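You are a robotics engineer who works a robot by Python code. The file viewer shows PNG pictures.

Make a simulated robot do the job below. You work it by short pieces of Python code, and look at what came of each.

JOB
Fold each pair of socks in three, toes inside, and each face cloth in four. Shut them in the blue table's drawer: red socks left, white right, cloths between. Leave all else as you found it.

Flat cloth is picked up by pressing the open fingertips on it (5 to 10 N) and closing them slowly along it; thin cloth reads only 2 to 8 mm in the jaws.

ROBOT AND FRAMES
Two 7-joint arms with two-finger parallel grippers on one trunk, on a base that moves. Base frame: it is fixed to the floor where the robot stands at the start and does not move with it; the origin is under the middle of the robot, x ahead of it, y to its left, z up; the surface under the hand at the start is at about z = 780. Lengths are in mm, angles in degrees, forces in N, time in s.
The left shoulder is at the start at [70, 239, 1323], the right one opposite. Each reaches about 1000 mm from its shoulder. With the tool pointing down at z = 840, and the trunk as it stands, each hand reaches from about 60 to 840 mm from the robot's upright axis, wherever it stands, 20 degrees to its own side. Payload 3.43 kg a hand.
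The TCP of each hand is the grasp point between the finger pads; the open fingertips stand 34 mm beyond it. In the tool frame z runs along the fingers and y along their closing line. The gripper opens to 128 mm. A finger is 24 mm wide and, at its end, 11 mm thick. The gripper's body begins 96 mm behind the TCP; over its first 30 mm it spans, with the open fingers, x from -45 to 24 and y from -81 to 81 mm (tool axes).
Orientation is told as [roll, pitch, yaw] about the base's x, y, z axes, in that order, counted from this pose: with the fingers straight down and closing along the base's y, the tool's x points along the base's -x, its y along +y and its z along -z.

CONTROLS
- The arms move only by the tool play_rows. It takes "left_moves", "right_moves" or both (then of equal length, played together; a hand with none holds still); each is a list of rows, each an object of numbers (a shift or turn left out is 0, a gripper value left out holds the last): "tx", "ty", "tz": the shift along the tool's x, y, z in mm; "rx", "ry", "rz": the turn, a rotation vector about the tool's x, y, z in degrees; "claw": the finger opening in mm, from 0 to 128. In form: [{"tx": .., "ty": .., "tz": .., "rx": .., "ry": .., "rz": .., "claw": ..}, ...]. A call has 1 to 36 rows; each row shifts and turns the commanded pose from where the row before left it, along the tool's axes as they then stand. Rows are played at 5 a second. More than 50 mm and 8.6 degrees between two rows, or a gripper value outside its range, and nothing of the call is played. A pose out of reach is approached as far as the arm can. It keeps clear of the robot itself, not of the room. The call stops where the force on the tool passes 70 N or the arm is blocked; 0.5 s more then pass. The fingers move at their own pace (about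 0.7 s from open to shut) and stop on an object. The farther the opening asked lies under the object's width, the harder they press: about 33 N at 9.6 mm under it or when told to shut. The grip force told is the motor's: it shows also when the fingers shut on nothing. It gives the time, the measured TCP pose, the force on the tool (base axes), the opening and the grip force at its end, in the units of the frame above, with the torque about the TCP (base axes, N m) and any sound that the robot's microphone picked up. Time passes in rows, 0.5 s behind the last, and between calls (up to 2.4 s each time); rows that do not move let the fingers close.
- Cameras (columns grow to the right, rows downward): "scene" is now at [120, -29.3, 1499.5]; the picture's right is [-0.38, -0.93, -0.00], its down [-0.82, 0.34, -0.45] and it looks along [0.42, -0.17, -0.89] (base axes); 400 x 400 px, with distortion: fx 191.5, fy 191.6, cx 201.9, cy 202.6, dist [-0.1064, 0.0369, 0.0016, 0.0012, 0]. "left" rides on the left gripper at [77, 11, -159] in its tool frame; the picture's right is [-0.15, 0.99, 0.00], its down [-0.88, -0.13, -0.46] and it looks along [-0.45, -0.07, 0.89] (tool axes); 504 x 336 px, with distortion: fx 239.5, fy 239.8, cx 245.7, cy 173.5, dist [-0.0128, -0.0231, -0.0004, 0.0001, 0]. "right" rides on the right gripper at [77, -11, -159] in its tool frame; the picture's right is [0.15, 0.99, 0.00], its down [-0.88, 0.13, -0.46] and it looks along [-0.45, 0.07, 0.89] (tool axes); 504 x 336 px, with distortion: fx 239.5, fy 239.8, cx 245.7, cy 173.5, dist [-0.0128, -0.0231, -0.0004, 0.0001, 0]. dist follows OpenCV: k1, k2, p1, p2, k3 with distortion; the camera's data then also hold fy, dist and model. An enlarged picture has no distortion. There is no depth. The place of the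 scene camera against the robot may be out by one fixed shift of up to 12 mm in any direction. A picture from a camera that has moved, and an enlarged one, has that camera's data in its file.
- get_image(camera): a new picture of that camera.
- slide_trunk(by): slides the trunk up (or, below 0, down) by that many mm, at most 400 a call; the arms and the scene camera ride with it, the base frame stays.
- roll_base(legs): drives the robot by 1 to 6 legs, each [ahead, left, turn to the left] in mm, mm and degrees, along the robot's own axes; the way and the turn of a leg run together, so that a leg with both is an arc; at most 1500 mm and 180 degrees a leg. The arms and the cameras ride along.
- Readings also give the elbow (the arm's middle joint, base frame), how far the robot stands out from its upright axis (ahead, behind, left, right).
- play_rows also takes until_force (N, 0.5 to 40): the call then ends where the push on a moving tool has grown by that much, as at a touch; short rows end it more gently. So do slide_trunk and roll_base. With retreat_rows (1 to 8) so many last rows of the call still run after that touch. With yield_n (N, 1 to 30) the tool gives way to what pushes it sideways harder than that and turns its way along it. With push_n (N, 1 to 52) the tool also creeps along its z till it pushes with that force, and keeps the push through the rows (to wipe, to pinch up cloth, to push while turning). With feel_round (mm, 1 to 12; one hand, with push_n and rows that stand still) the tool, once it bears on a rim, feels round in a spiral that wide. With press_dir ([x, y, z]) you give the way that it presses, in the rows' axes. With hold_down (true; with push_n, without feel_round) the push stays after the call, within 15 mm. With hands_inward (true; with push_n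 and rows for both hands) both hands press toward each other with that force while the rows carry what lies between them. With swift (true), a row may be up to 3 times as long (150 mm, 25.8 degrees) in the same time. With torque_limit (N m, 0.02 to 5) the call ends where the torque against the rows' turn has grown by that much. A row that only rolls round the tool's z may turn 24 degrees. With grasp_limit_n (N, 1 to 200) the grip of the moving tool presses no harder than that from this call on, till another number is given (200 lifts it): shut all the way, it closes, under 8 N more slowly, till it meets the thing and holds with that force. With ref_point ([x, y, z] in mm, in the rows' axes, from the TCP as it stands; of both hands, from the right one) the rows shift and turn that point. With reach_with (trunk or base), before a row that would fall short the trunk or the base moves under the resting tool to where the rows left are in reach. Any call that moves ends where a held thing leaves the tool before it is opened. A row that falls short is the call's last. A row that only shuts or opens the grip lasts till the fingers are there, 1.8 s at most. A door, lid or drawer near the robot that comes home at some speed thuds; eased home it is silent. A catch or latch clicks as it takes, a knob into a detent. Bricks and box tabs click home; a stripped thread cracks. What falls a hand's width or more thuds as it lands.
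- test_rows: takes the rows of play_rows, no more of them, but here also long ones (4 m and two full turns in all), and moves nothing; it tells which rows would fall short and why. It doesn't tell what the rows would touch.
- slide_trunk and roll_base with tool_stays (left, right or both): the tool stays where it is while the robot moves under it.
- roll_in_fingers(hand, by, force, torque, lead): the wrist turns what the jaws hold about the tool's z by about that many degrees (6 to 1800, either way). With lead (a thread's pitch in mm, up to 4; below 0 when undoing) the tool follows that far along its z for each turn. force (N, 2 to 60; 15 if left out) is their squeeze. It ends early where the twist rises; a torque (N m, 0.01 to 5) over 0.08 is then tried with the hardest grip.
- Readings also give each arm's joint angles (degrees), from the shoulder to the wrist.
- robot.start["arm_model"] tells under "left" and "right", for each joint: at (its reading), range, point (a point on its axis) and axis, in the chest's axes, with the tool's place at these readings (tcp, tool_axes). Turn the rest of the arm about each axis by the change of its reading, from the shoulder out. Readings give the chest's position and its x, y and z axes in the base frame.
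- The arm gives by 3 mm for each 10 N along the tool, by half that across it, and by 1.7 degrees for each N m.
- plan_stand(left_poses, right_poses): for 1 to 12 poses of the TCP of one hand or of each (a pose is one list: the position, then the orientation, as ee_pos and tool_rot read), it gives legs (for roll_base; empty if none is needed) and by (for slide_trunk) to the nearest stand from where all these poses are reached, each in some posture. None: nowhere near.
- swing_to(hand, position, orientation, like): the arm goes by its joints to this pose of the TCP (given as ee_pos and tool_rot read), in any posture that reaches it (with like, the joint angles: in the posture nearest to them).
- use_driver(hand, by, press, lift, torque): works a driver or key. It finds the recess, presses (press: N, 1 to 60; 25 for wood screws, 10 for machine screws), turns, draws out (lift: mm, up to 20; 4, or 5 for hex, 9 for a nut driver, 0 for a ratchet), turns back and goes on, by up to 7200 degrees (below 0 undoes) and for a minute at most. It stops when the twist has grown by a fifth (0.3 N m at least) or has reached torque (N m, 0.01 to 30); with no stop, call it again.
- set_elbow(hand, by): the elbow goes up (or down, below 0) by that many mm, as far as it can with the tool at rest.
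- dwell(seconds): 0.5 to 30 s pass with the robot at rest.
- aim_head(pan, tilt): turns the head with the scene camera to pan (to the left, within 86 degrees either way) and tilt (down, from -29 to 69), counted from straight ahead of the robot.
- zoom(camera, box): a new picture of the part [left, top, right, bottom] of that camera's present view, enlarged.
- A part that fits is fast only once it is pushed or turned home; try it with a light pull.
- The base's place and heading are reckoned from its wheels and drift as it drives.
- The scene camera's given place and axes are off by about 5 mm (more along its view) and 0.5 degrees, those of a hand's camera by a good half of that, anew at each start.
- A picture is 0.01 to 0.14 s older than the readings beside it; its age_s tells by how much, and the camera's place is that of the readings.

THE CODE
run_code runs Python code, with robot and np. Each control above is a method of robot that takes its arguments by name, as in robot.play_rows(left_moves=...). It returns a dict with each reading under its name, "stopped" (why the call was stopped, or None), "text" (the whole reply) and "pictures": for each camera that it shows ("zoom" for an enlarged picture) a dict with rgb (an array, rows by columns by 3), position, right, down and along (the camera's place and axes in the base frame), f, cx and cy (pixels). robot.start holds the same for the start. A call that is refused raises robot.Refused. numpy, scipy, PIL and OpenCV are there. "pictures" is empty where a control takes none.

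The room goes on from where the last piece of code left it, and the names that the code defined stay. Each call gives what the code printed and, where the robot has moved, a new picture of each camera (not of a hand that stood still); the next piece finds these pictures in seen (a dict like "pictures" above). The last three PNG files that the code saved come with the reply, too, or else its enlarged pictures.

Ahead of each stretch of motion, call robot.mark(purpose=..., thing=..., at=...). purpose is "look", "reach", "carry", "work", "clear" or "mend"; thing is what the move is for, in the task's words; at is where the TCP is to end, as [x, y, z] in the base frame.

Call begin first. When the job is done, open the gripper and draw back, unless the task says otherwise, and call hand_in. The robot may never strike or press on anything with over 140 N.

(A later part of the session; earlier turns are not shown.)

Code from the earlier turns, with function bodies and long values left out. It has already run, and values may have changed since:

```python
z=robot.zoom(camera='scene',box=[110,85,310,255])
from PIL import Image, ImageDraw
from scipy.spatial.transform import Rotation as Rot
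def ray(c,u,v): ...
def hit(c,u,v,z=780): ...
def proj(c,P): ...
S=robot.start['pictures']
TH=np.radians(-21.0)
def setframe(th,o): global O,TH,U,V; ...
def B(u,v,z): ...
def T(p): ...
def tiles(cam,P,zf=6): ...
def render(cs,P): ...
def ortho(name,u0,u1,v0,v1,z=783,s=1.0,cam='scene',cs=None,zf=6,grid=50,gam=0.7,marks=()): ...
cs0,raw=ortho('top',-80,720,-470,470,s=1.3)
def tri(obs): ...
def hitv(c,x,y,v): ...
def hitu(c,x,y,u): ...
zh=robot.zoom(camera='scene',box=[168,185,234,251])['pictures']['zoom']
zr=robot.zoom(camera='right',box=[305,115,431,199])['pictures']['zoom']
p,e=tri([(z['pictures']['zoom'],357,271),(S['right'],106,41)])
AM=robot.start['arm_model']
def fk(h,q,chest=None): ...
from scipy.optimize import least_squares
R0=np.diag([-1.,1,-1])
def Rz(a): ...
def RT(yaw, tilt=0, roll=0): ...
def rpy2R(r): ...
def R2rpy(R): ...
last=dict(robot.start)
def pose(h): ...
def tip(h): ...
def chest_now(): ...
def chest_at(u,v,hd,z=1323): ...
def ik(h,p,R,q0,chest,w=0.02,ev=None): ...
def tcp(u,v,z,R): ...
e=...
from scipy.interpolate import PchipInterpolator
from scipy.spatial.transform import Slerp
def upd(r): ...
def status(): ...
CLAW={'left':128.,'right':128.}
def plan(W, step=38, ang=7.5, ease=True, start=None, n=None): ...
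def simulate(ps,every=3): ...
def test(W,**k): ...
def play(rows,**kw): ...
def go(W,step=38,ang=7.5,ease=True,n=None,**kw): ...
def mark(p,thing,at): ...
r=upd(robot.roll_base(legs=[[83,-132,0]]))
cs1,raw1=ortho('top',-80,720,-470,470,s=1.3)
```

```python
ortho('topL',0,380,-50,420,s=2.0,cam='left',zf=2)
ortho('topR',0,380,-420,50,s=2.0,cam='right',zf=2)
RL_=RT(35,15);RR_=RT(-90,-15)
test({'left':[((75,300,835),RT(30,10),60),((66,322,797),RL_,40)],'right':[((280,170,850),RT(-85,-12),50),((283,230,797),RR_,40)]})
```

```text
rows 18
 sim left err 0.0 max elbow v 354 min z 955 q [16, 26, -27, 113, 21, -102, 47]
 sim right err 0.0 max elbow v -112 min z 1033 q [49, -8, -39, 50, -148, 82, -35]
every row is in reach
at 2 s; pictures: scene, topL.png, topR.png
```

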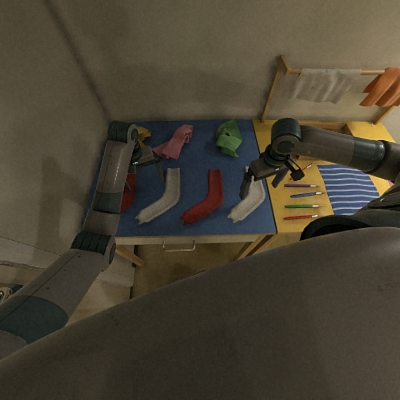

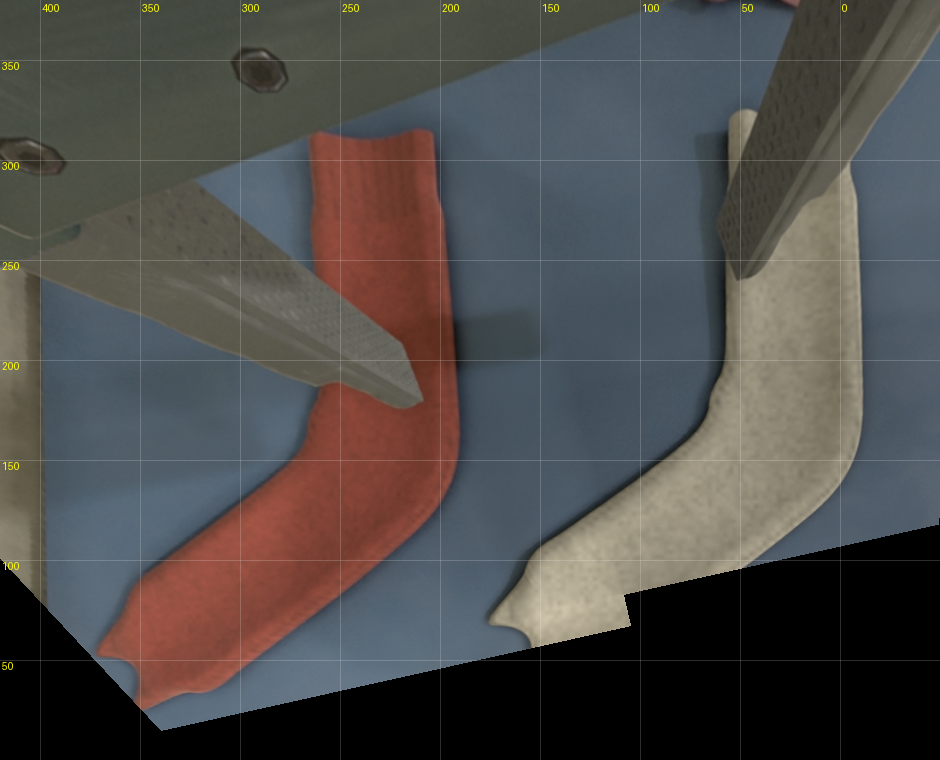

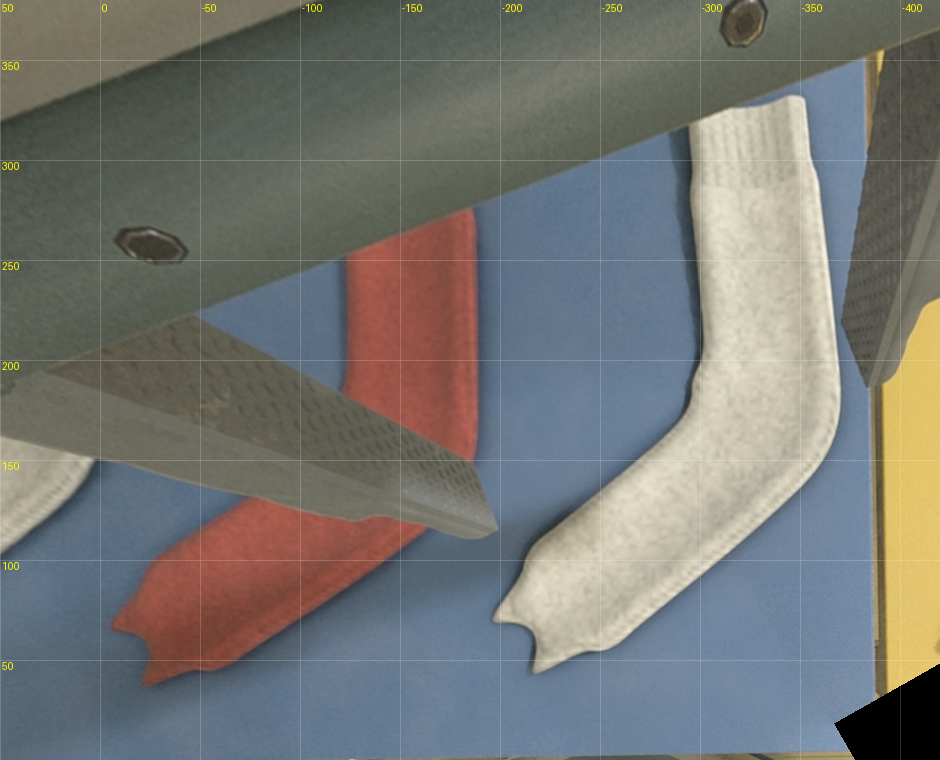

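```python
mark('reach','red socks',(64,327,797))
W={'left':[((120,250,838),RT(30,12),60)],'right':[((240,0,870),RT(-50,-5),70)]}
rows,ps=plan(W);simulate(ps)
play(rows);status()
```

```text
sim left err 0.0 max elbow v 289 min z 949 q [23, 14, -28, 109, 17, -113, 41]
 sim right err 0.0 max elbow v -305 min z 1028 q [41, 18, -43, 95, -133, 111, -61]
["left joints allow a turn about the tool's z of: [280.0, -140.0]", "right joints allow a turn about the tool's z of: [230.0, -130.0]"]
left tip [119.6 250.  839.1] w 60.0 gf 0.1 F [0.1, -0.4, 0.7] q [23, 14, -28, 110, 17, -114, 42] elb [-225.  290.  949.]
right tip [ 2.395e+02 -2.000e-01  8.708e+02] w 69.0 gf 0.1 F [-0.2, -0.5, -0.1] q [51, 25, -59, 96, -121, 100, -51] elb [ 156. -339. 1084.]
clock 5.9 stopped None
at 6 s; pictures: scene, right, left
```

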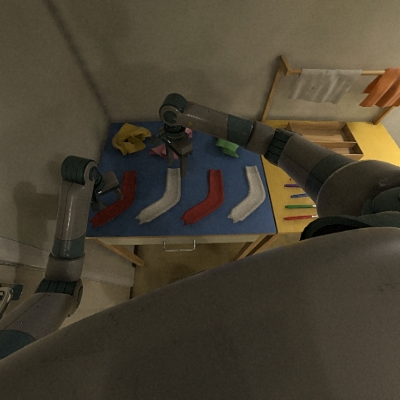

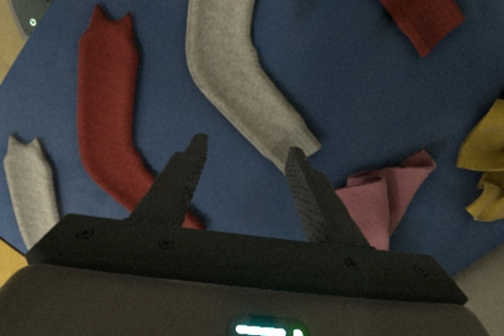

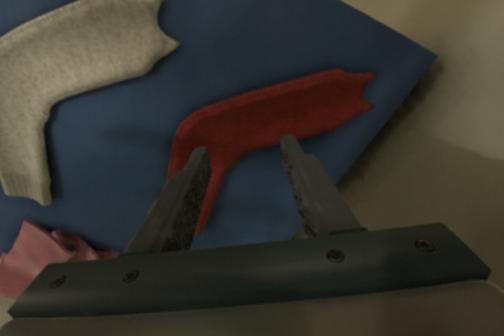

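```python
np.set_printoptions(suppress=True,linewidth=160)
ch=chest_now();q0=np.array(last['left_joint angles'])
def ikv(h,p,R,q0,ch,ev):
    rg=np.array(AM[h]['range']);q0=np.clip(q0,rg[:,0]+.1,rg[:,1]-.1)
    def f(q):
        pts,Rt=fk(h,q,ch);return np.concatenate([pts[7]-p,Rot.from_matrix(Rt@R.T).as_rotvec()*300,[0.05*(T(pts[3])[1]-ev)]])
    s=least_squares(f,q0,bounds=(rg[:,0],rg[:,1]));return s.x,np.linalg.norm(s.fun[:6]),T(fk(h,s.x,ch)[0])
for yaw,tl in [(35,0),(35,10),(35,15),(35,20),(35,25),(55,15)]:
    R=RT(yaw,tl);q,e,pts=ikv('left',tcp(64,327,785,R),R,q0,ch,200);print(yaw,tl,q.round(),round(e,1),pts[3].round(),pts[5].round())
zd=robot.zoom(camera='scene',box=[0,230,110,340])['pictures']['zoom']
cs2,raw2=ortho('top',-20,400,-420,420,s=1.6)
```

```text
35 0 [  19.   14.  -13.  101.   19. -115.   31.] 0.8 [-252.  293.  939.] [  64.  327. 1054.]
35 10 [  12.    2.   -1.  108.   -0. -110.   15.] 0.0 [-266.  200.  911.] [  26.  300. 1051.]
35 15 [   9.    4.   -3.  111.   -0. -106.   17.] 0.0 [-289.  200.  906.] [   7.  287. 1046.]
35 20 [   6.    5.   -5.  114.   -1. -101.   19.] 0.0 [-312.  200.  902.] [ -12.  274. 1039.]
35 25 [  3.   6.  -7. 116.  -3. -95.  21.] 0.0 [-335.  200.  900.] [ -29.  262. 1030.]
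55 15 [  10.    3.   -7.  110.   -6. -108.   38.] 0.0 [-277.  200.  909.] [  24.  270. 1046.]
at 6 s; pictures: top.png
```

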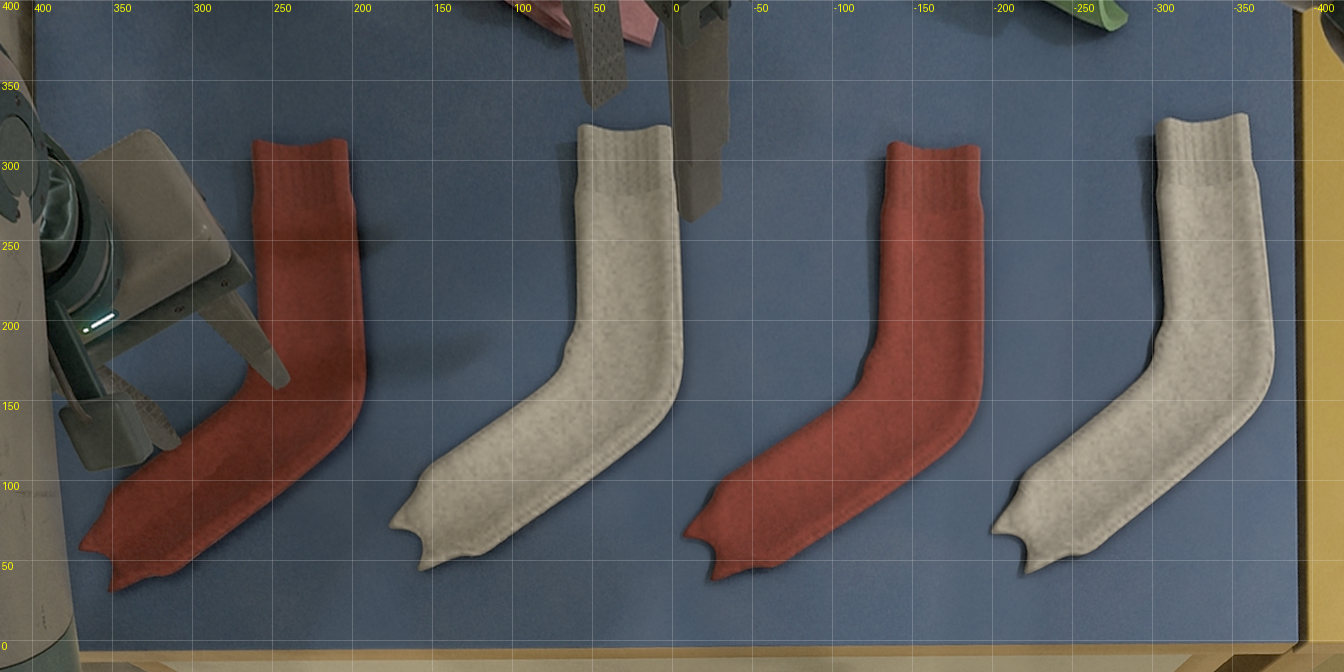

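```python
RL_=RT(36,15);RR_=RT(-88,-15)
def swing_check(h,q1):
    q0=np.array(last[h+'_joint angles']);ch=chest_now();o=[]
    for s in np.linspace(0,1,9):
        pts,Rt=fk(h,q0+s*(q1-q0),ch);o.append(np.r_[T(pts[7]+34*Rt[:,2]),T(pts[3]),T(pts[5])])
    return np.array(o).round()
P=tcp(62,324,806,RL_);q,e,pts=ikv('left',P,RL_,q0,ch,245);print(q.round(),e);o=swing_check('left',q);print(o)
assert o[:,2].min()>800 and o[:,4].max()<300
mark('reach','red socks',(66,327,785))
r=upd(robot.swing_to(hand='left',position=P.tolist(),orientation=R2rpy(RL_).tolist(),like=q.tolist()));status()
go({'left':[((63,325,802),RL_,44),((64,326,797),RL_,40)],'right':[((272,190,830),RT(-85,-13),46),((279,229,797),RR_,40)]});status()
```

```text
[  11.   10.  -10.  114.    6. -109.   27.] 3.6443378262322367e-13
[[ 116.  251.  841. -225.  291.  948.   67.  223. 1105.]
 [ 113.  258.  837. -233.  286.  943.   61.  230. 1101.]
 [ 109.  266.  834. -241.  280.  938.   55.  238. 1097.]
 [ 103.  274.  830. -249.  274.  933.   48.  245. 1092.]
 [  97.  283.  826. -258.  268.  929.   40.  253. 1088.]
 [  90.  293.  821. -267.  263.  925.   32.  260. 1083.]
 [  82.  303.  816. -276.  257.  921.   24.  268. 1078.]
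 [  72.  313.  811. -285.  251.  917.   15.  275. 1072.]
 [  62.  324.  806. -294.  245.  914.    6.  283. 1067.]]
left tip [ 62.1 323.9 805.7] w 60.0 gf 0.1 F [0.3, 0.5, 0.8] q [10, 10, -9, 115, 6, -109, 26] elb [-296.  243.  913.]
right tip [239.4   0.2 870.9] w 69.0 gf 0.1 F [-0.3, -0.6, 0.7] q [51, 25, -59, 96, -121, 100, -51] elb [ 156. -337. 1084.]
clock 7.4 stopped None
["left joints allow a turn about the tool's z of: [290.0, -60.0]", "right joints allow a turn about the tool's z of: [210.0, -150.0]"]
left tip [ 63.6 326.2 797.2] w 39.6 gf 0.1 F [-0.5, 0.4, -0.3] q [10, 10, -9, 114, 6, -108, 26] elb [-297.  243.  913.]
right tip [278.9 229.9 797.4] w 41.6 gf 0.0 F [0.1, -0.9, 0.1] q [53, -3, -56, 53, -133, 77, -28] elb [ 113. -138. 1081.]
clock 10.0 stopped None
at 10 s; pictures: scene, right, left
```

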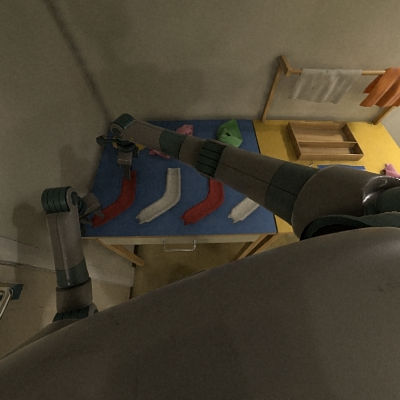

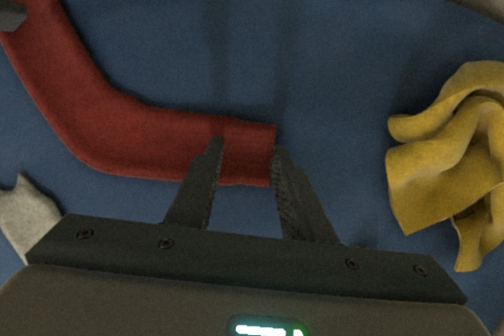

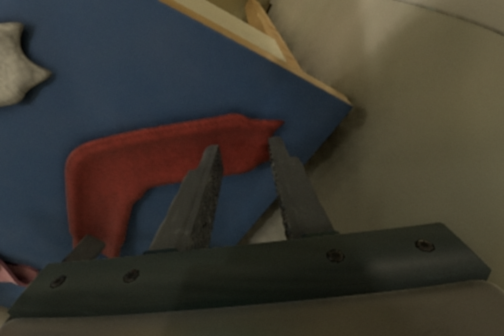

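```python
def fingers(h):
    p,R=pose(h);w=last[h+'_gripper_width'];t=p+R[:,2]*34
    return [np.array([t+R[:,1]*s*y+R[:,0]*x for x,y in [(-12,w/2),(12,w/2),(12,w/2+11),(-12,w/2+11),(-12,w/2)]]) for s in (1,-1)]
def handzoom(h,name,box=(162,95,330,207),zland=785,pts=(),gam=.65,ov=True):
    c=robot.zoom(camera=h,box=list(box))['pictures']['zoom']
    im=Image.fromarray((255*(c['rgb']/255.)**gam).astype(np.uint8)).resize((1008,672),Image.LANCZOS);d=ImageDraw.Draw(im)
    if ov:
        p,R=pose(h)
        for F in fingers(h):
            d.line([tuple(x) for x in proj(c,F)*2+.5],fill=(0,255,0))
            if zland:
                G=F+R[:,2]*((zland-F[:4,2].mean())/R[2,2]);d.line([tuple(x) for x in proj(c,G)*2+.5],fill=(0,255,255))
    for q in pts:
        x,y=proj(c,B(*q))*2+.5;d.ellipse([x-4,y-4,x+4,y+4],outline=(255,255,0))
    im.save(name+'.png');return c
cl=handzoom('left','hl',pts=[(57,371,784),(31,352,784)]);cr=handzoom('right','hr',pts=[(313,262,784),(313,203,784)])
```

```text
at 10 s; pictures: hl.png, hr.png
```

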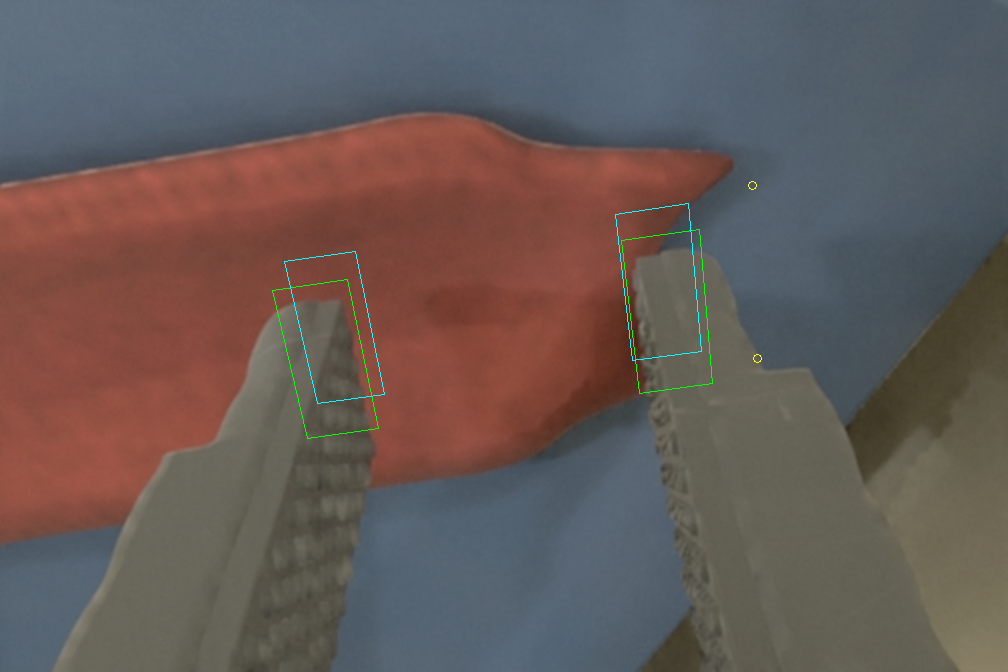

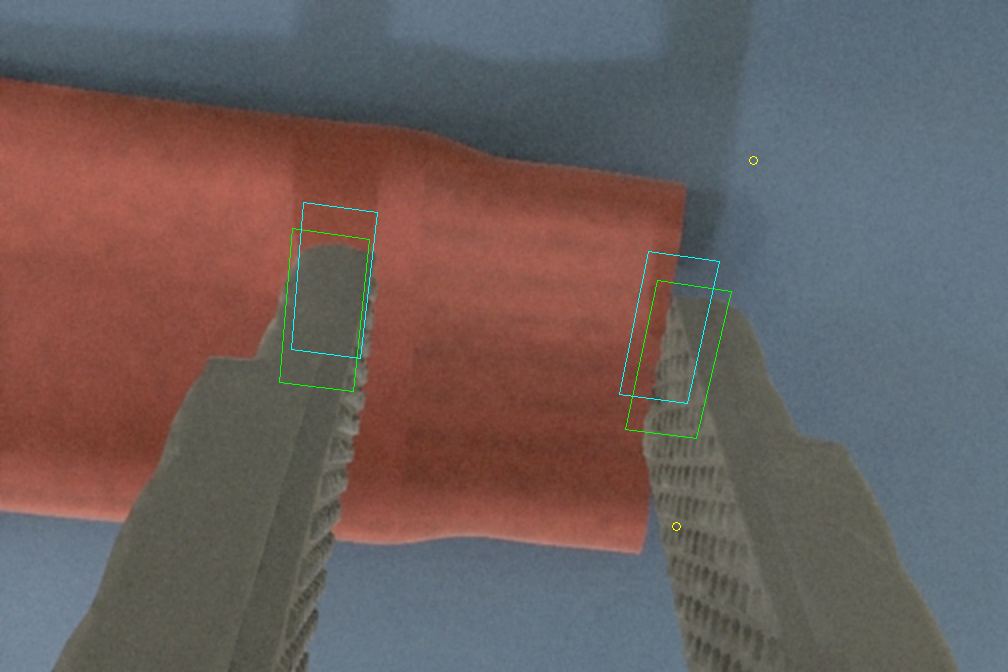

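```python
mark('reach','red socks',(70,324,783))
go({'left':[((71,324,789),RL_)],'right':[((271,229,789),RR_)]},n=2,ease=False)
def pinch(hs,w0,f=7,dw=5,wait=3,**kw):
    ws=list(np.arange(w0-dw,2.9,-dw))+[0]
    rows=[{} for _ in range(wait)]+[{'claw':float(w)} for w in ws]
    return play({h:[dict(r) for r in rows] for h in hs},push_n=f,**kw)
r=play({'left':[{},{},{}],'right':[{},{},{}]},push_n=7);status()
r=pinch(['left','right'],40,wait=0);status()
cl=handzoom('left','hl',ov=False);cr=handzoom('right','hr',ov=False)
```

```text
["left joints allow a turn about the tool's z of: [290.0, -60.0]", "right joints allow a turn about the tool's z of: [210.0, -150.0]"]
["left joints allow a turn about the tool's z of: [290.0, -60.0]", "right joints allow a turn about the tool's z of: [210.0, -150.0]"]
left tip [ 72.2 325.1 784.9] w 39.6 gf 0.0 F [-1.8, -0.3, 6.4] q [10, 10, -10, 111, 5, -106, 26] elb [-293.  240.  913.]
right tip [271.2 229.2 785.6] w 40.4 gf 0.0 F [0.3, -2.5, 4.2] q [52, -3, -56, 52, -134, 76, -28] elb [ 108. -136. 1076.]
clock 12.8 stopped None
["left joints allow a turn about the tool's z of: [290.0, -60.0]", "right joints allow a turn about the tool's z of: [210.0, -150.0]"]
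left tip [ 73.6 324.7 785.2] w 3.2 gf 21.4 F [1.2, -1.5, 6.3] q [10, 10, -10, 111, 5, -105, 27] elb [-295.  239.  912.]
right tip [271.2 230.9 785.6] w 3.2 gf 20.7 F [-1.7, -0.9, 7.3] q [52, -3, -56, 52, -133, 76, -28] elb [ 108. -135. 1077.]
clock 15.3 stopped None
at 15 s; pictures: scene, right, left, hl.png, hr.png
```

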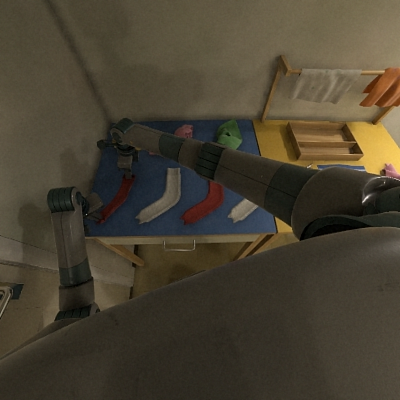

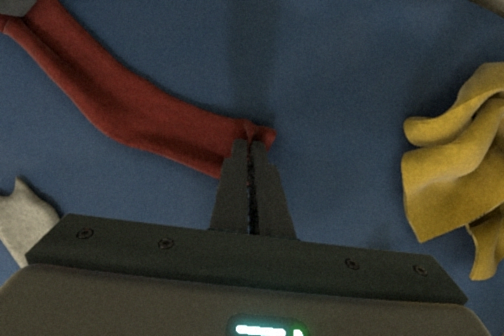

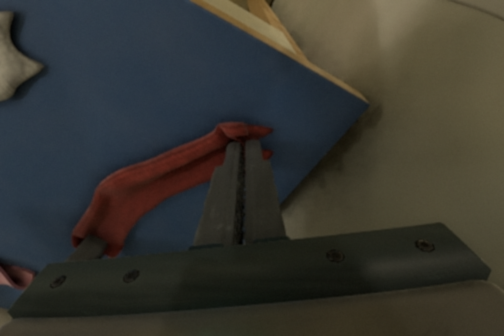

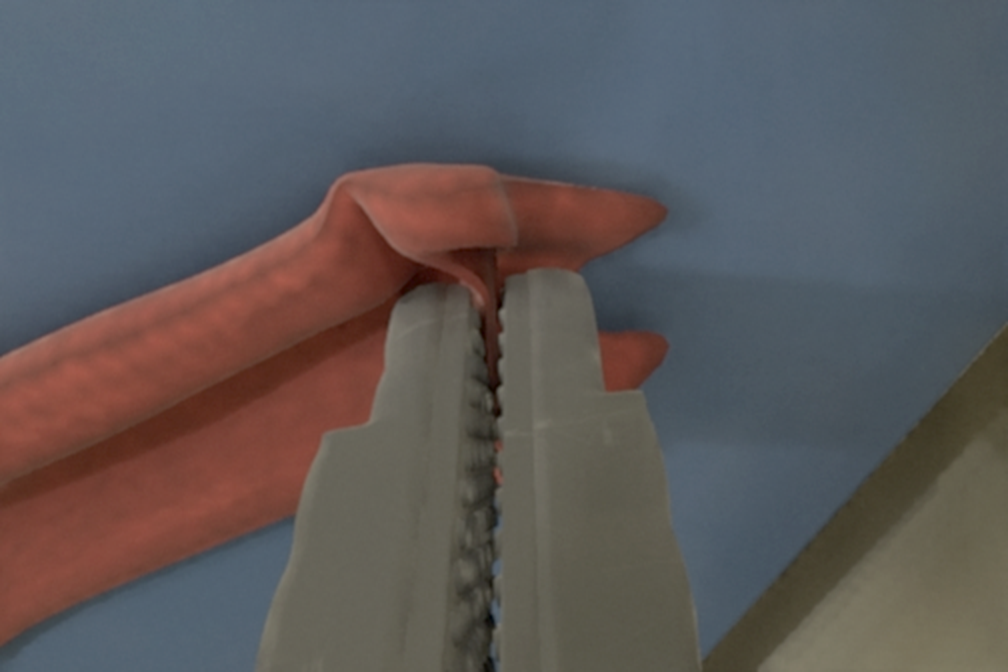

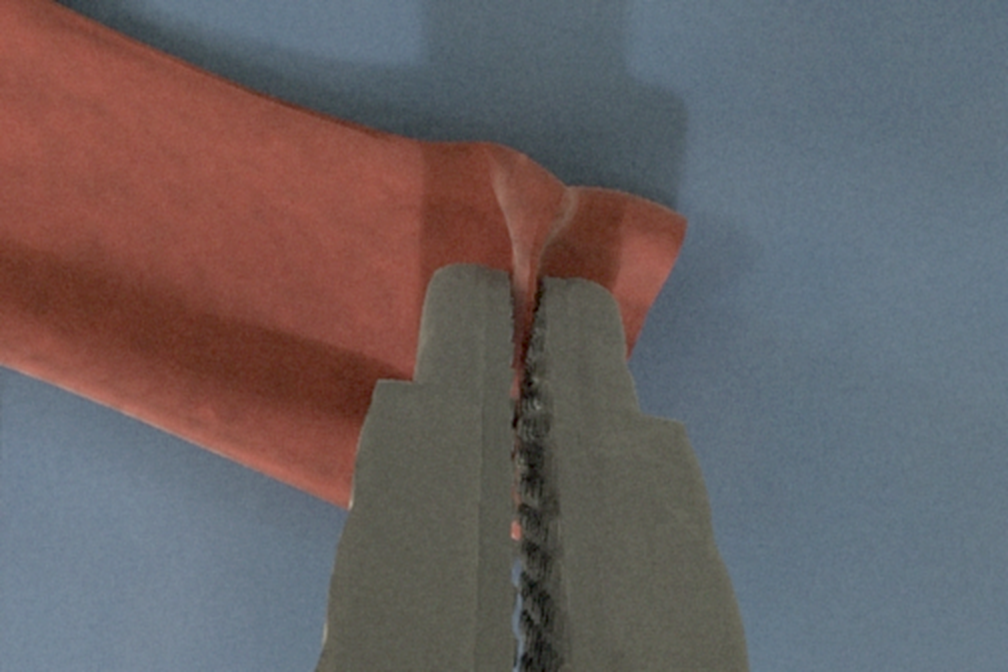

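```python
mark('carry','red socks',(87,-70,790))
RL2=RT(32,15);RR2=RT(-92,-12)
W={'left':[((80,305,830),RL_),((82,230,885),RL_),((78,-86,880),RL2)],'right':[((257,222,830),RR_),((252,145,885),RR_),((241,-178,880),RR2)]}
test(W)
go(W);status()
_=ortho('top',-20,400,-330,90,s=2)
```

```text
rows 14
 sim left err 0.0 max elbow v 379 min z 915 q [49, -5, -84, 108, 37, -115, 109]
 sim right err 0.0 max elbow v -142 min z 1055 q [33, 49, -40, 113, -117, 92, -21]
every row is in reach
["left joints allow a turn about the tool's z of: [300.0, -120.0]", "right joints allow a turn about the tool's z of: [210.0, -160.0]", 'the left forearm leant on something, up to 34 N', 'stops so far: 1', 'stopped in row 5 (left hand): the arm was blocked (upper arm on something outside); the commanded pose is now the measured one']
left tip [ 84.4 265.1 861.1] w 3.2 gf 21.2 F [0.0, -0.3, -0.2] q [22, 21, -32, 119, 20, -116, 53] elb [-250.  330.  958.]
right tip [254.3 186.2 863. ] w 3.2 gf 21.0 F [0.6, -1.2, -0.3] q [52, 6, -56, 75, -131, 89, -18] elb [ 133. -195. 1075.]
clock 16.9 stopped stopped in row 5 (left hand): the arm was blocked (upper arm on something outside); the commanded pose is now the measured one
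at 18 s; pictures: scene, right, left, top.png
```

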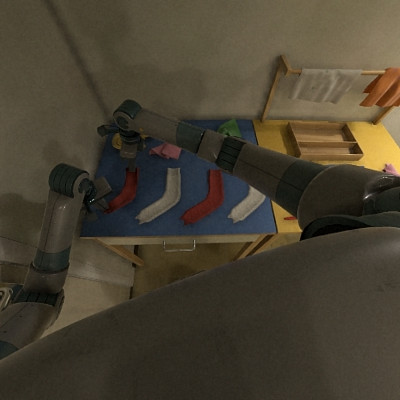

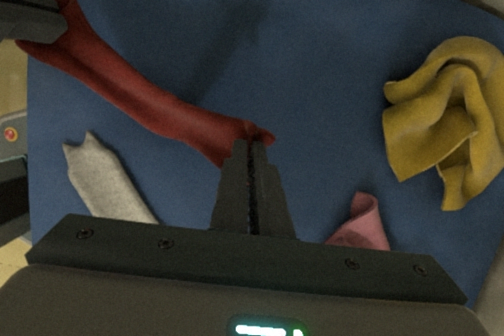

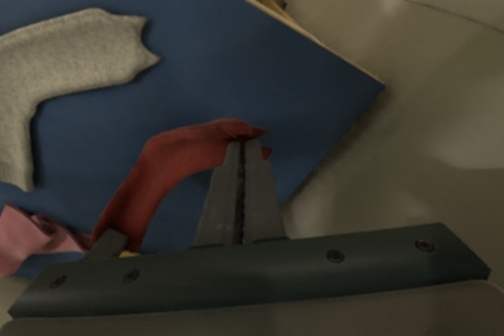

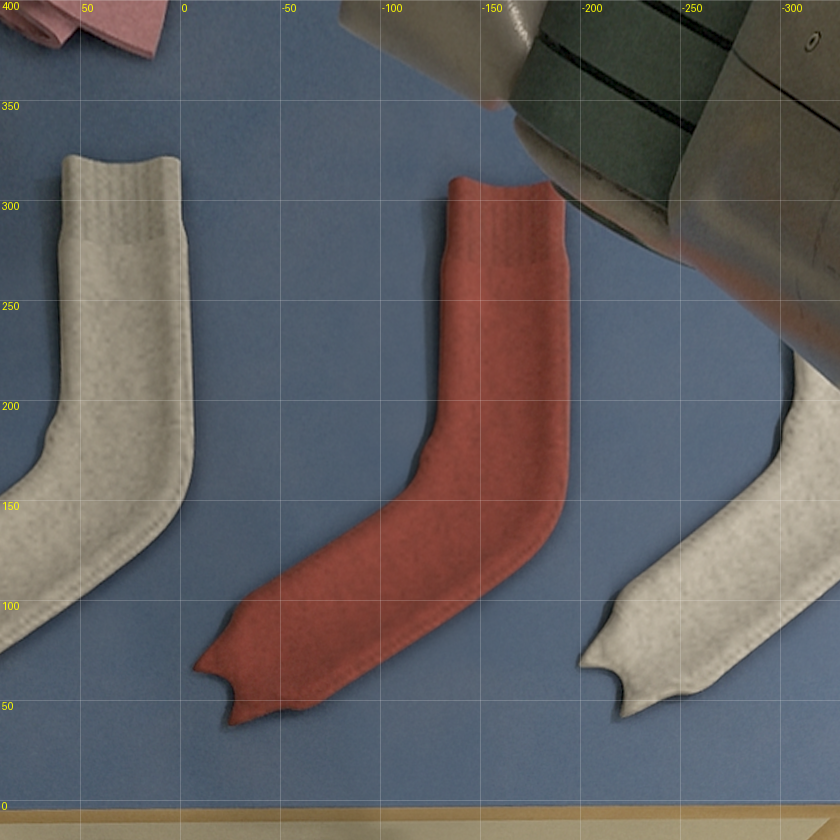

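```python
def simulate(ps,verbose=True):
    ch=chest_now();res={}
    for h,(X,Ri,Ci) in ps.items():
        q=np.array(last[h+'_joint angles'],float);mx=0;E=[]
        for i in range(1,len(X)):
            q,e,pts=ik(h,X[i],Ri[i],q,ch);mx=max(mx,e);E.append(pts[3])
        E=np.array(E);res[h]=(mx,E,q)
        if verbose: print(' sim',h,'err',round(mx,1),'elbow v max',round(E[:,1].max()),'min z',round(E[:,2].min()),'end',E[-1].round(),'q',q.round().astype(int).tolist())
    return res
def go(W,step=38,ang=7.5,ease=True,n=None,vmax=290,**kw):
    rows,ps=plan(W,step,ang,ease,n=n);res=simulate(ps,False)
    for h,(mx,E,q) in res.items():
        lim=max(vmax,T(last[h+'_elbow'])[1]+2)
        if mx>4 or E[:,1].max()>lim or E[:,2].min()<870:
            simulate(ps);raise RuntimeError('guard: '+h)
    return play(rows,**kw)
def play(rows,**kw):
    n=len(next(iter(rows.values())))
    for a in range(0,n,36):
        r=upd(robot.play_rows(**{h+'_moves':x[a:a+36] for h,x in rows.items()},**kw))
        for h,x in rows.items():
            for y in x[a:a+36]:
                if 'claw' in y: CLAW[h]=y['claw']
        extra=[l for l in r['text'].split('\n') if not any(l.startswith(k) for k in ('left_','right_','clock','trunk','robot x','stands','chest','head','at ','left joints allow','right joints allow'))]
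        if extra: print(extra)
        if r['stopped']:
            if 'until_force' not in kw: status();raise RuntimeError(r['stopped'])
            break
    return r
for tl in (25,32,40):
    W={'left':[((82,215,875),RT(32,tl-6)),((80,60,880),RT(32,tl)),((78,-86,876),RT(32,tl))]}
    rows,ps=plan(W);res=simulate(ps);print(res['left'][1][:,1].round())
print(T(last['chest position']))
a=robot.zoom(camera='scene',box=[0,230,110,340]);a=robot.zoom(camera='scene',box=[70,140,170,240])
```

```text
sim left err 0.0 elbow v max 352 min z 967 end [ -27.  188. 1070.] q [54, -6, -95, 110, 33, -115, 118]
[344. 347. 352. 351. 341. 322. 295. 264. 230. 202. 188.]
 sim left err 0.0 elbow v max 345 min z 940 end [  -7.  174. 1097.] q [58, -9, -103, 110, 33, -115, 126]
[325. 313. 294. 343. 345. 324. 292. 256. 219. 189. 174.]
 sim left err 0.0 elbow v max 330 min z 914 end [-235.   69.  922.] q [13, -12, -72, 109, -35, -115, 66]
[330. 325. 316. 295. 267. 236. 205. 173. 136. 104.  81.  69.]
[-345.7167228  -107.00073634 1323.5       ]
at 18 s; pictures: 093_zoom.png, 094_zoom.png
```

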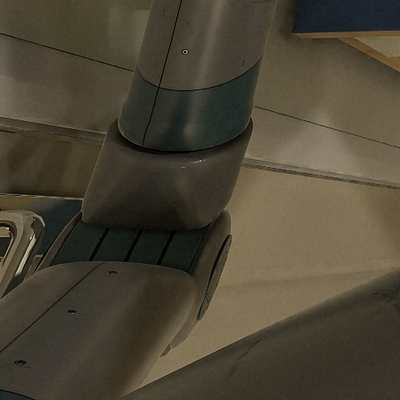

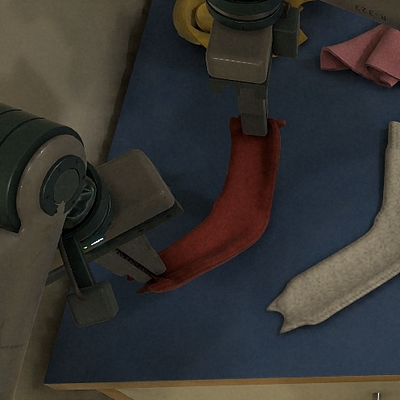

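```python
def base_now():
    x,y,hd=last['robot x, y, heading'];t=T([x,y,0]);return t[0],t[1],hd-np.degrees(TH)
def leg(du,dv,turn=0):
    hd=np.radians(base_now()[2]);return [du*np.cos(hd)+dv*np.sin(hd),-du*np.sin(hd)+dv*np.cos(hd),turn]
mark('carry','red socks',(87,-70,790))
r=upd(robot.roll_base(legs=[leg(-10,-160)]));status();print(base_now())
for tl in (15,22,28):
    W={'left':[((80,-20,852),RT(32,tl)),((82,-78,835),RT(32,tl))],'right':[((246,-112,852),RR2),((245,-170,835),RR2)]}
    rows,ps=plan(W);res=simulate(ps)
```

```text
left tip [ 74.  109.  860.7] w 3.2 gf 21.7 F [-0.3, 0.6, -0.5] q [22, 21, -32, 119, 20, -116, 54] elb [-260.  172.  958.]
right tip [244.8  31.1 861.4] w 3.2 gf 20.3 F [0.1, -1.3, -0.7] q [52, 6, -55, 75, -131, 88, -18] elb [ 123. -353. 1073.]
clock 20.1 stopped None
(np.float64(-360.84105410451275), np.float64(-266.83707327270713), np.float64(21.2))
 sim left err 0.0 elbow v max 184 min z 965 end [-184.  119.  965.] q [31, 11, -60, 115, 20, -115, 77]
 sim right err 0.0 elbow v max -369 min z 1045 end [ 111. -533. 1045.] q [41, 28, -51, 98, -127, 91, -17]
 sim left err 0.0 elbow v max 177 min z 942 end [-213.   93.  942.] q [25, 9, -59, 117, 6, -115, 71]
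 sim right err 0.0 elbow v max -369 min z 1045 end [ 111. -533. 1045.] q [41, 28, -51, 98, -127, 91, -17]
 sim left err 0.0 elbow v max 171 min z 924 end [-244.   65.  924.] q [19, 7, -57, 119, -6, -112, 65]
 sim right err 0.0 elbow v max -369 min z 1045 end [ 111. -533. 1045.] q [41, 28, -51, 98, -127, 91, -17]
at 20 s; pictures: scene, right, left
```

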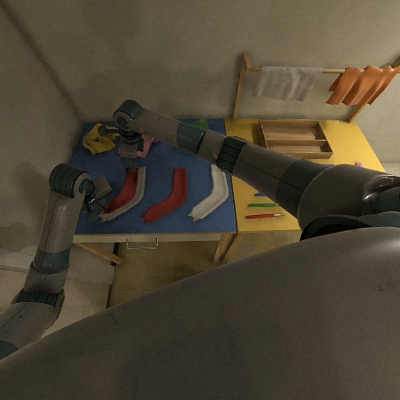

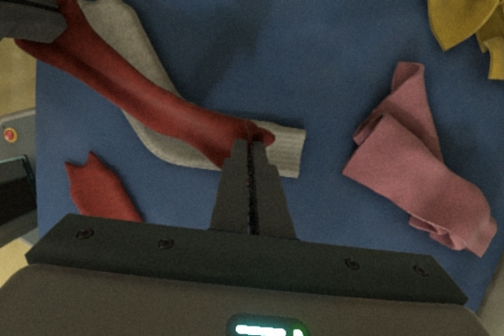

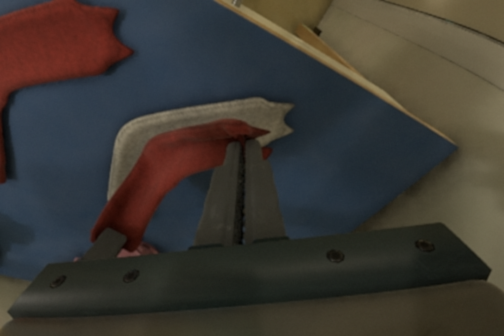

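```python
def edges(cs):
    def scan(P,t):
        im=render(cs,P);b=(im[...,2]-im[...,0])/(im.sum(-1)+30);out=[]
        for i in range(P.shape[0]):
            x=b[i];a0=np.median(x[:8]);a1=np.median(x[-8:])
            if a0>0.08 and a1<-0.03 and im[i,:8].min()>5:
                k=np.argmax(x<a0*.35);out.append((i,t[k]))
        return out
    vs=np.arange(-370,380,15.);t=np.arange(22,-22,-.5);f=scan(B(t[None,:],vs[:,None],780),t)
    us=np.arange(20,630,15.);t=np.arange(-368,-420,-.5);r=scan(B(us[:,None],t[None,:],780),t)
    def fit(x,y):
        x=np.array(x);y=np.array(y);m=np.ones(len(x),bool)
        for th in (6,3,1.5): 
            p=np.polyfit(x[m],y[m],1);m=np.abs(np.polyval(p,x)-y)<th
        return p,m.sum()
    return fit([vs[i] for i,_ in f],[y for _,y in f]),fit([us[i] for i,_ in r],[y for _,y in r])
E0=edges(cs0);print(E0,edges(cs1))
def register():
    us=np.arange(660,-40,-10.);vs=np.arange(420,-430,-10.)
    cs,_=tiles('scene',B(us[:,None],vs[None,:],780),4)
    (pf,nf),(pr,nr)=edges(cs);(pf0,_),(pr0,_)=E0
    dth=(-(pf[0]-pf0[0])*nf+(pr[0]-pr0[0])*nr)/(nf+nr)
    du=np.polyval(pf,-50)-np.polyval(pf0,-50);dv=np.polyval(pr,200)-np.polyval(pr0,200)
    du0=du+dth*(-50);dv0=dv-dth*200
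    print('reg du,dv,dth',round(du0,1),round(dv0,1),round(np.degrees(dth),2),nf,nr,np.degrees([-(pf[0]-pf0[0]),pr[0]-pr0[0]]).round(2))
    setframe(TH+dth,B(du0,dv0,0)[:2])
register();status()
cs3,_=ortho('top',-20,680,-420,420,s=1.5)
```

```text
((array([-0.00329462, -1.42223911]), np.int64(48)), (array([   0.00868795, -395.15052556]), np.int64(18))) ((array([-0.00677417, -3.13767118]), np.int64(42)), (array([   0.01100197, -393.12612388]), np.int64(23)))
reg du,dv,dth -0.1 5.3 0.19 43 17 [0.24 0.08]
left tip [ 74.5 103.5 860.7] w 3.2 gf 21.7 F [-0.3, 0.6, -0.5] q [22, 21, -32, 119, 20, -116, 54] elb [-259.  168.  958.]
right tip [245.   25.  861.4] w 3.2 gf 20.3 F [0.1, -1.3, -0.7] q [52, 6, -55, 75, -131, 88, -18] elb [ 122. -359. 1073.]
clock 20.1 stopped None
at 20 s; pictures: top.png
```

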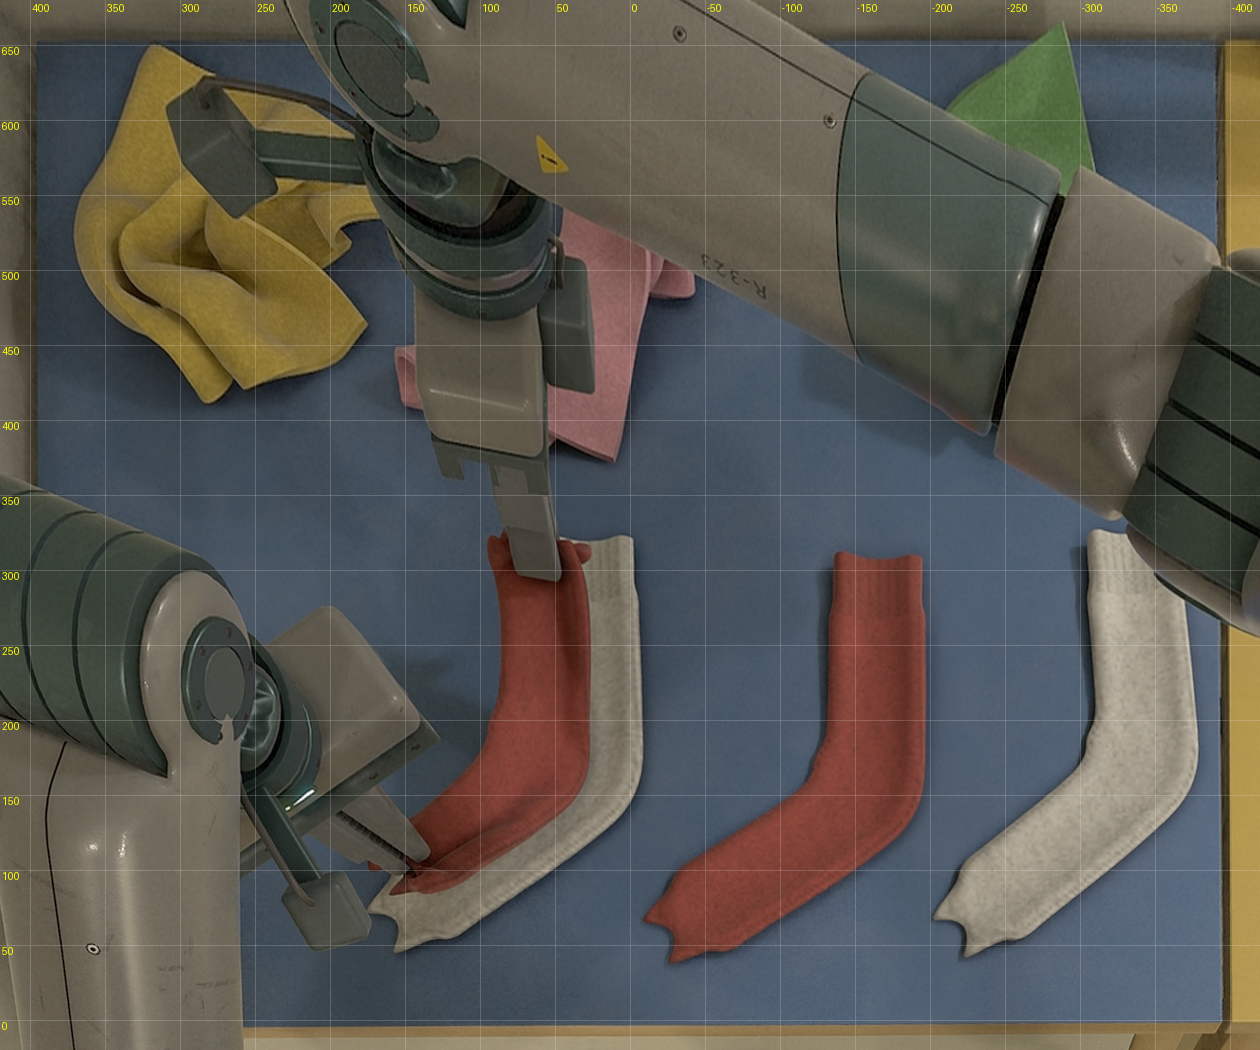

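```python
mark('carry','red socks',(88,-72,790))
RL2=RT(32,20)
go({'left':[((80,-30,858),RL2),((82,-81,835),RL2),((85,-77,812),RT(32,17))],'right':[((244,-118,858),RR2),((243,-173,835),RR2),((246,-169,812),RR2)]});status()
_=ortho('top',0,350,-250,50,s=2.5,z=790)
cl=handzoom('left','hl',box=(60,50,360,250),ov=False);cr=handzoom('right','hr',box=(40,20,340,220),ov=False)
```

```text
['stops so far: 1']
left tip [ 85.3 -77.9 812.7] w 3.2 gf 21.7 F [-0.6, -0.3, -0.3] q [29, 12, -61, 114, 16, -111, 76] elb [-198.  116.  960.]
right tip [ 246.  -168.3  812. ] w 3.2 gf 20.6 F [0.3, -1.3, 0.0] q [40, 27, -52, 95, -129, 89, -17] elb [ 105. -532. 1037.]
clock 23.2 stopped None
at 23 s; pictures: scene, right, left, top.png, hl.png, hr.png
```

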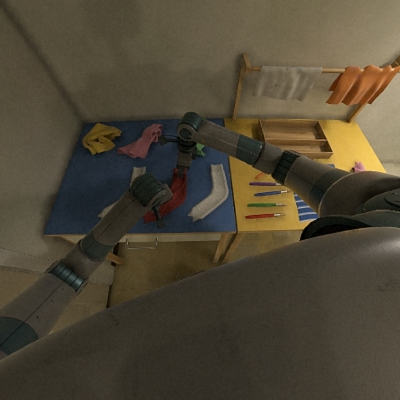

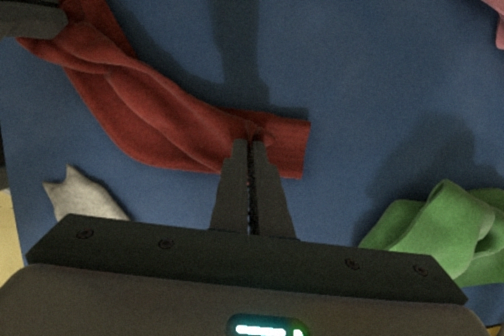

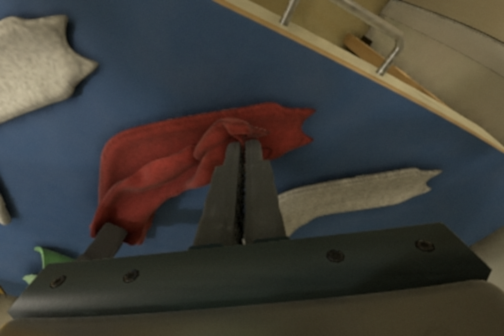

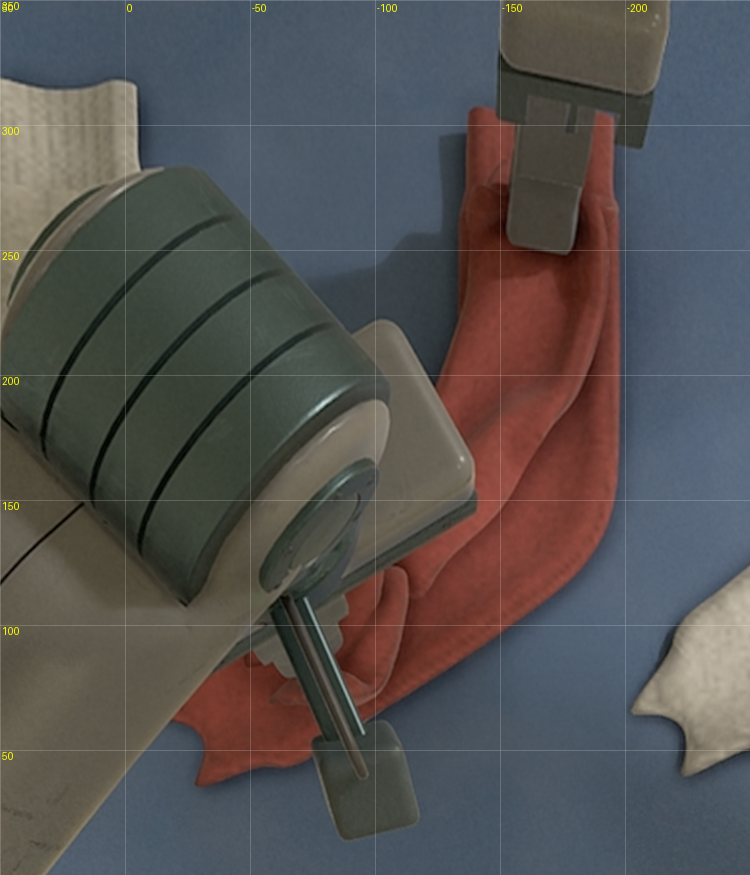

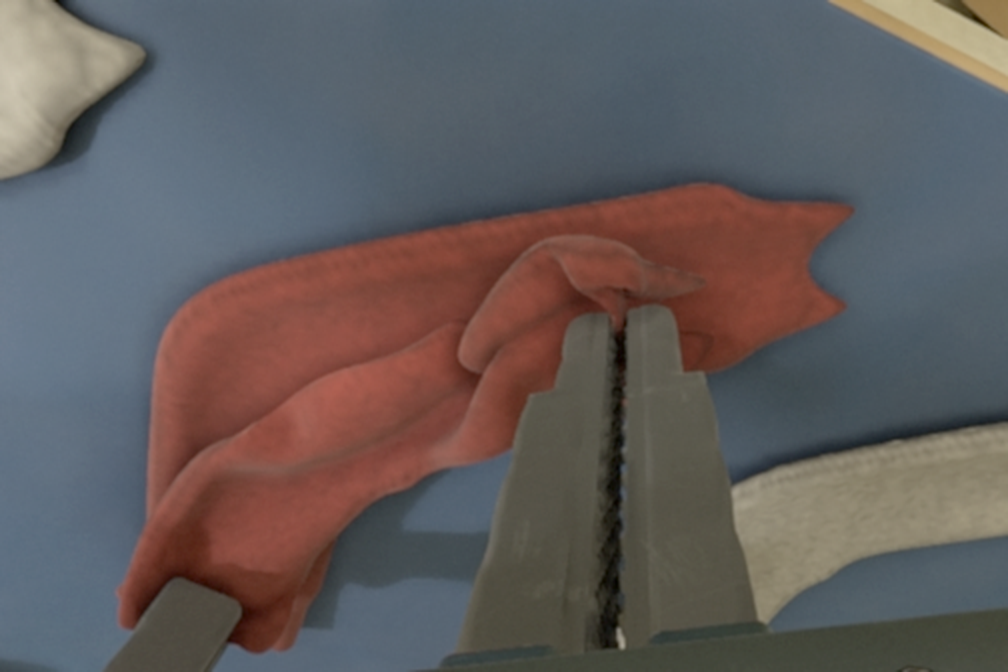

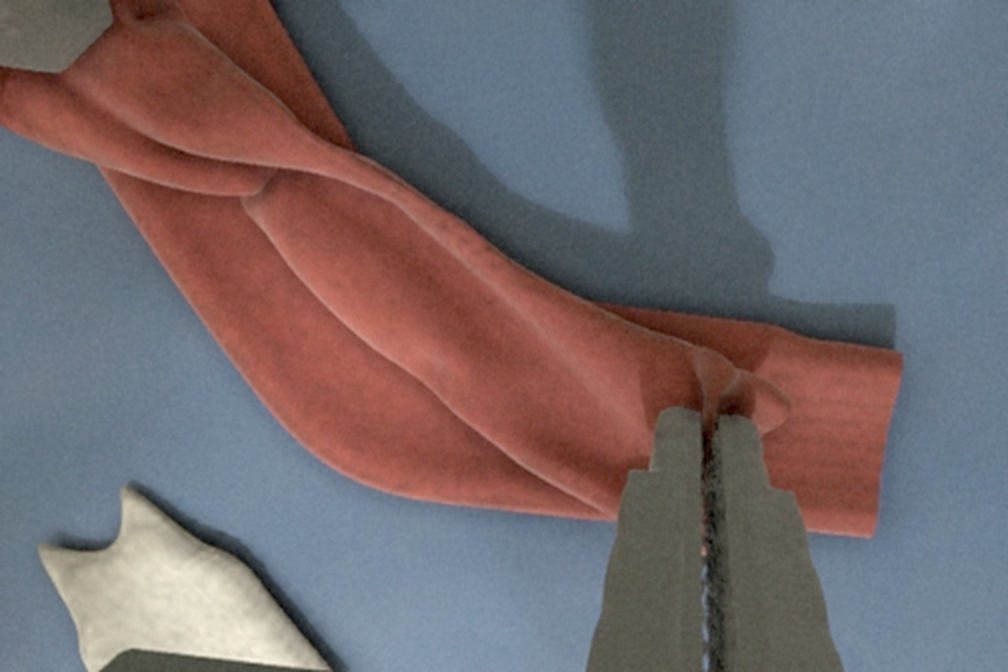

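```python
nv=np.array([-.49,-.87,0]);PL=np.array([87,-72,790.]);PR=np.array([249,-164,790.])
def off(P,a,z): return P+nv*a+np.array([0,0,z])
mark('mend','red socks',PL)
RL2=RT(32,17)
go({'left':[(off(PL,8,55),RL2),(off(PL,55,72),RL2)],'right':[(off(PR,8,55),RR2),(off(PR,55,72),RR2)]});status()
_=ortho('top',0,350,-300,0,s=2.5,z=790)
cl=handzoom('left','hl',box=(60,50,360,250),ov=False);cr=handzoom('right','hr',box=(20,0,320,200),ov=False)
```

```text
['stops so far: 1']
left tip [  60.5 -119.6  861.7] w 3.2 gf 21.5 F [-0.3, 0.5, -1.3] q [42, 12, -76, 120, 30, -115, 97] elb [-130.  137. 1013.]
right tip [ 221.8 -212.   861.9] w 3.2 gf 19.9 F [0.4, -0.9, 0.5] q [40, 33, -50, 108, -125, 95, -13] elb [ 105. -579. 1051.]
clock 24.8 stopped None
at 25 s; pictures: scene, right, left, top.png, hl.png, hr.png
```

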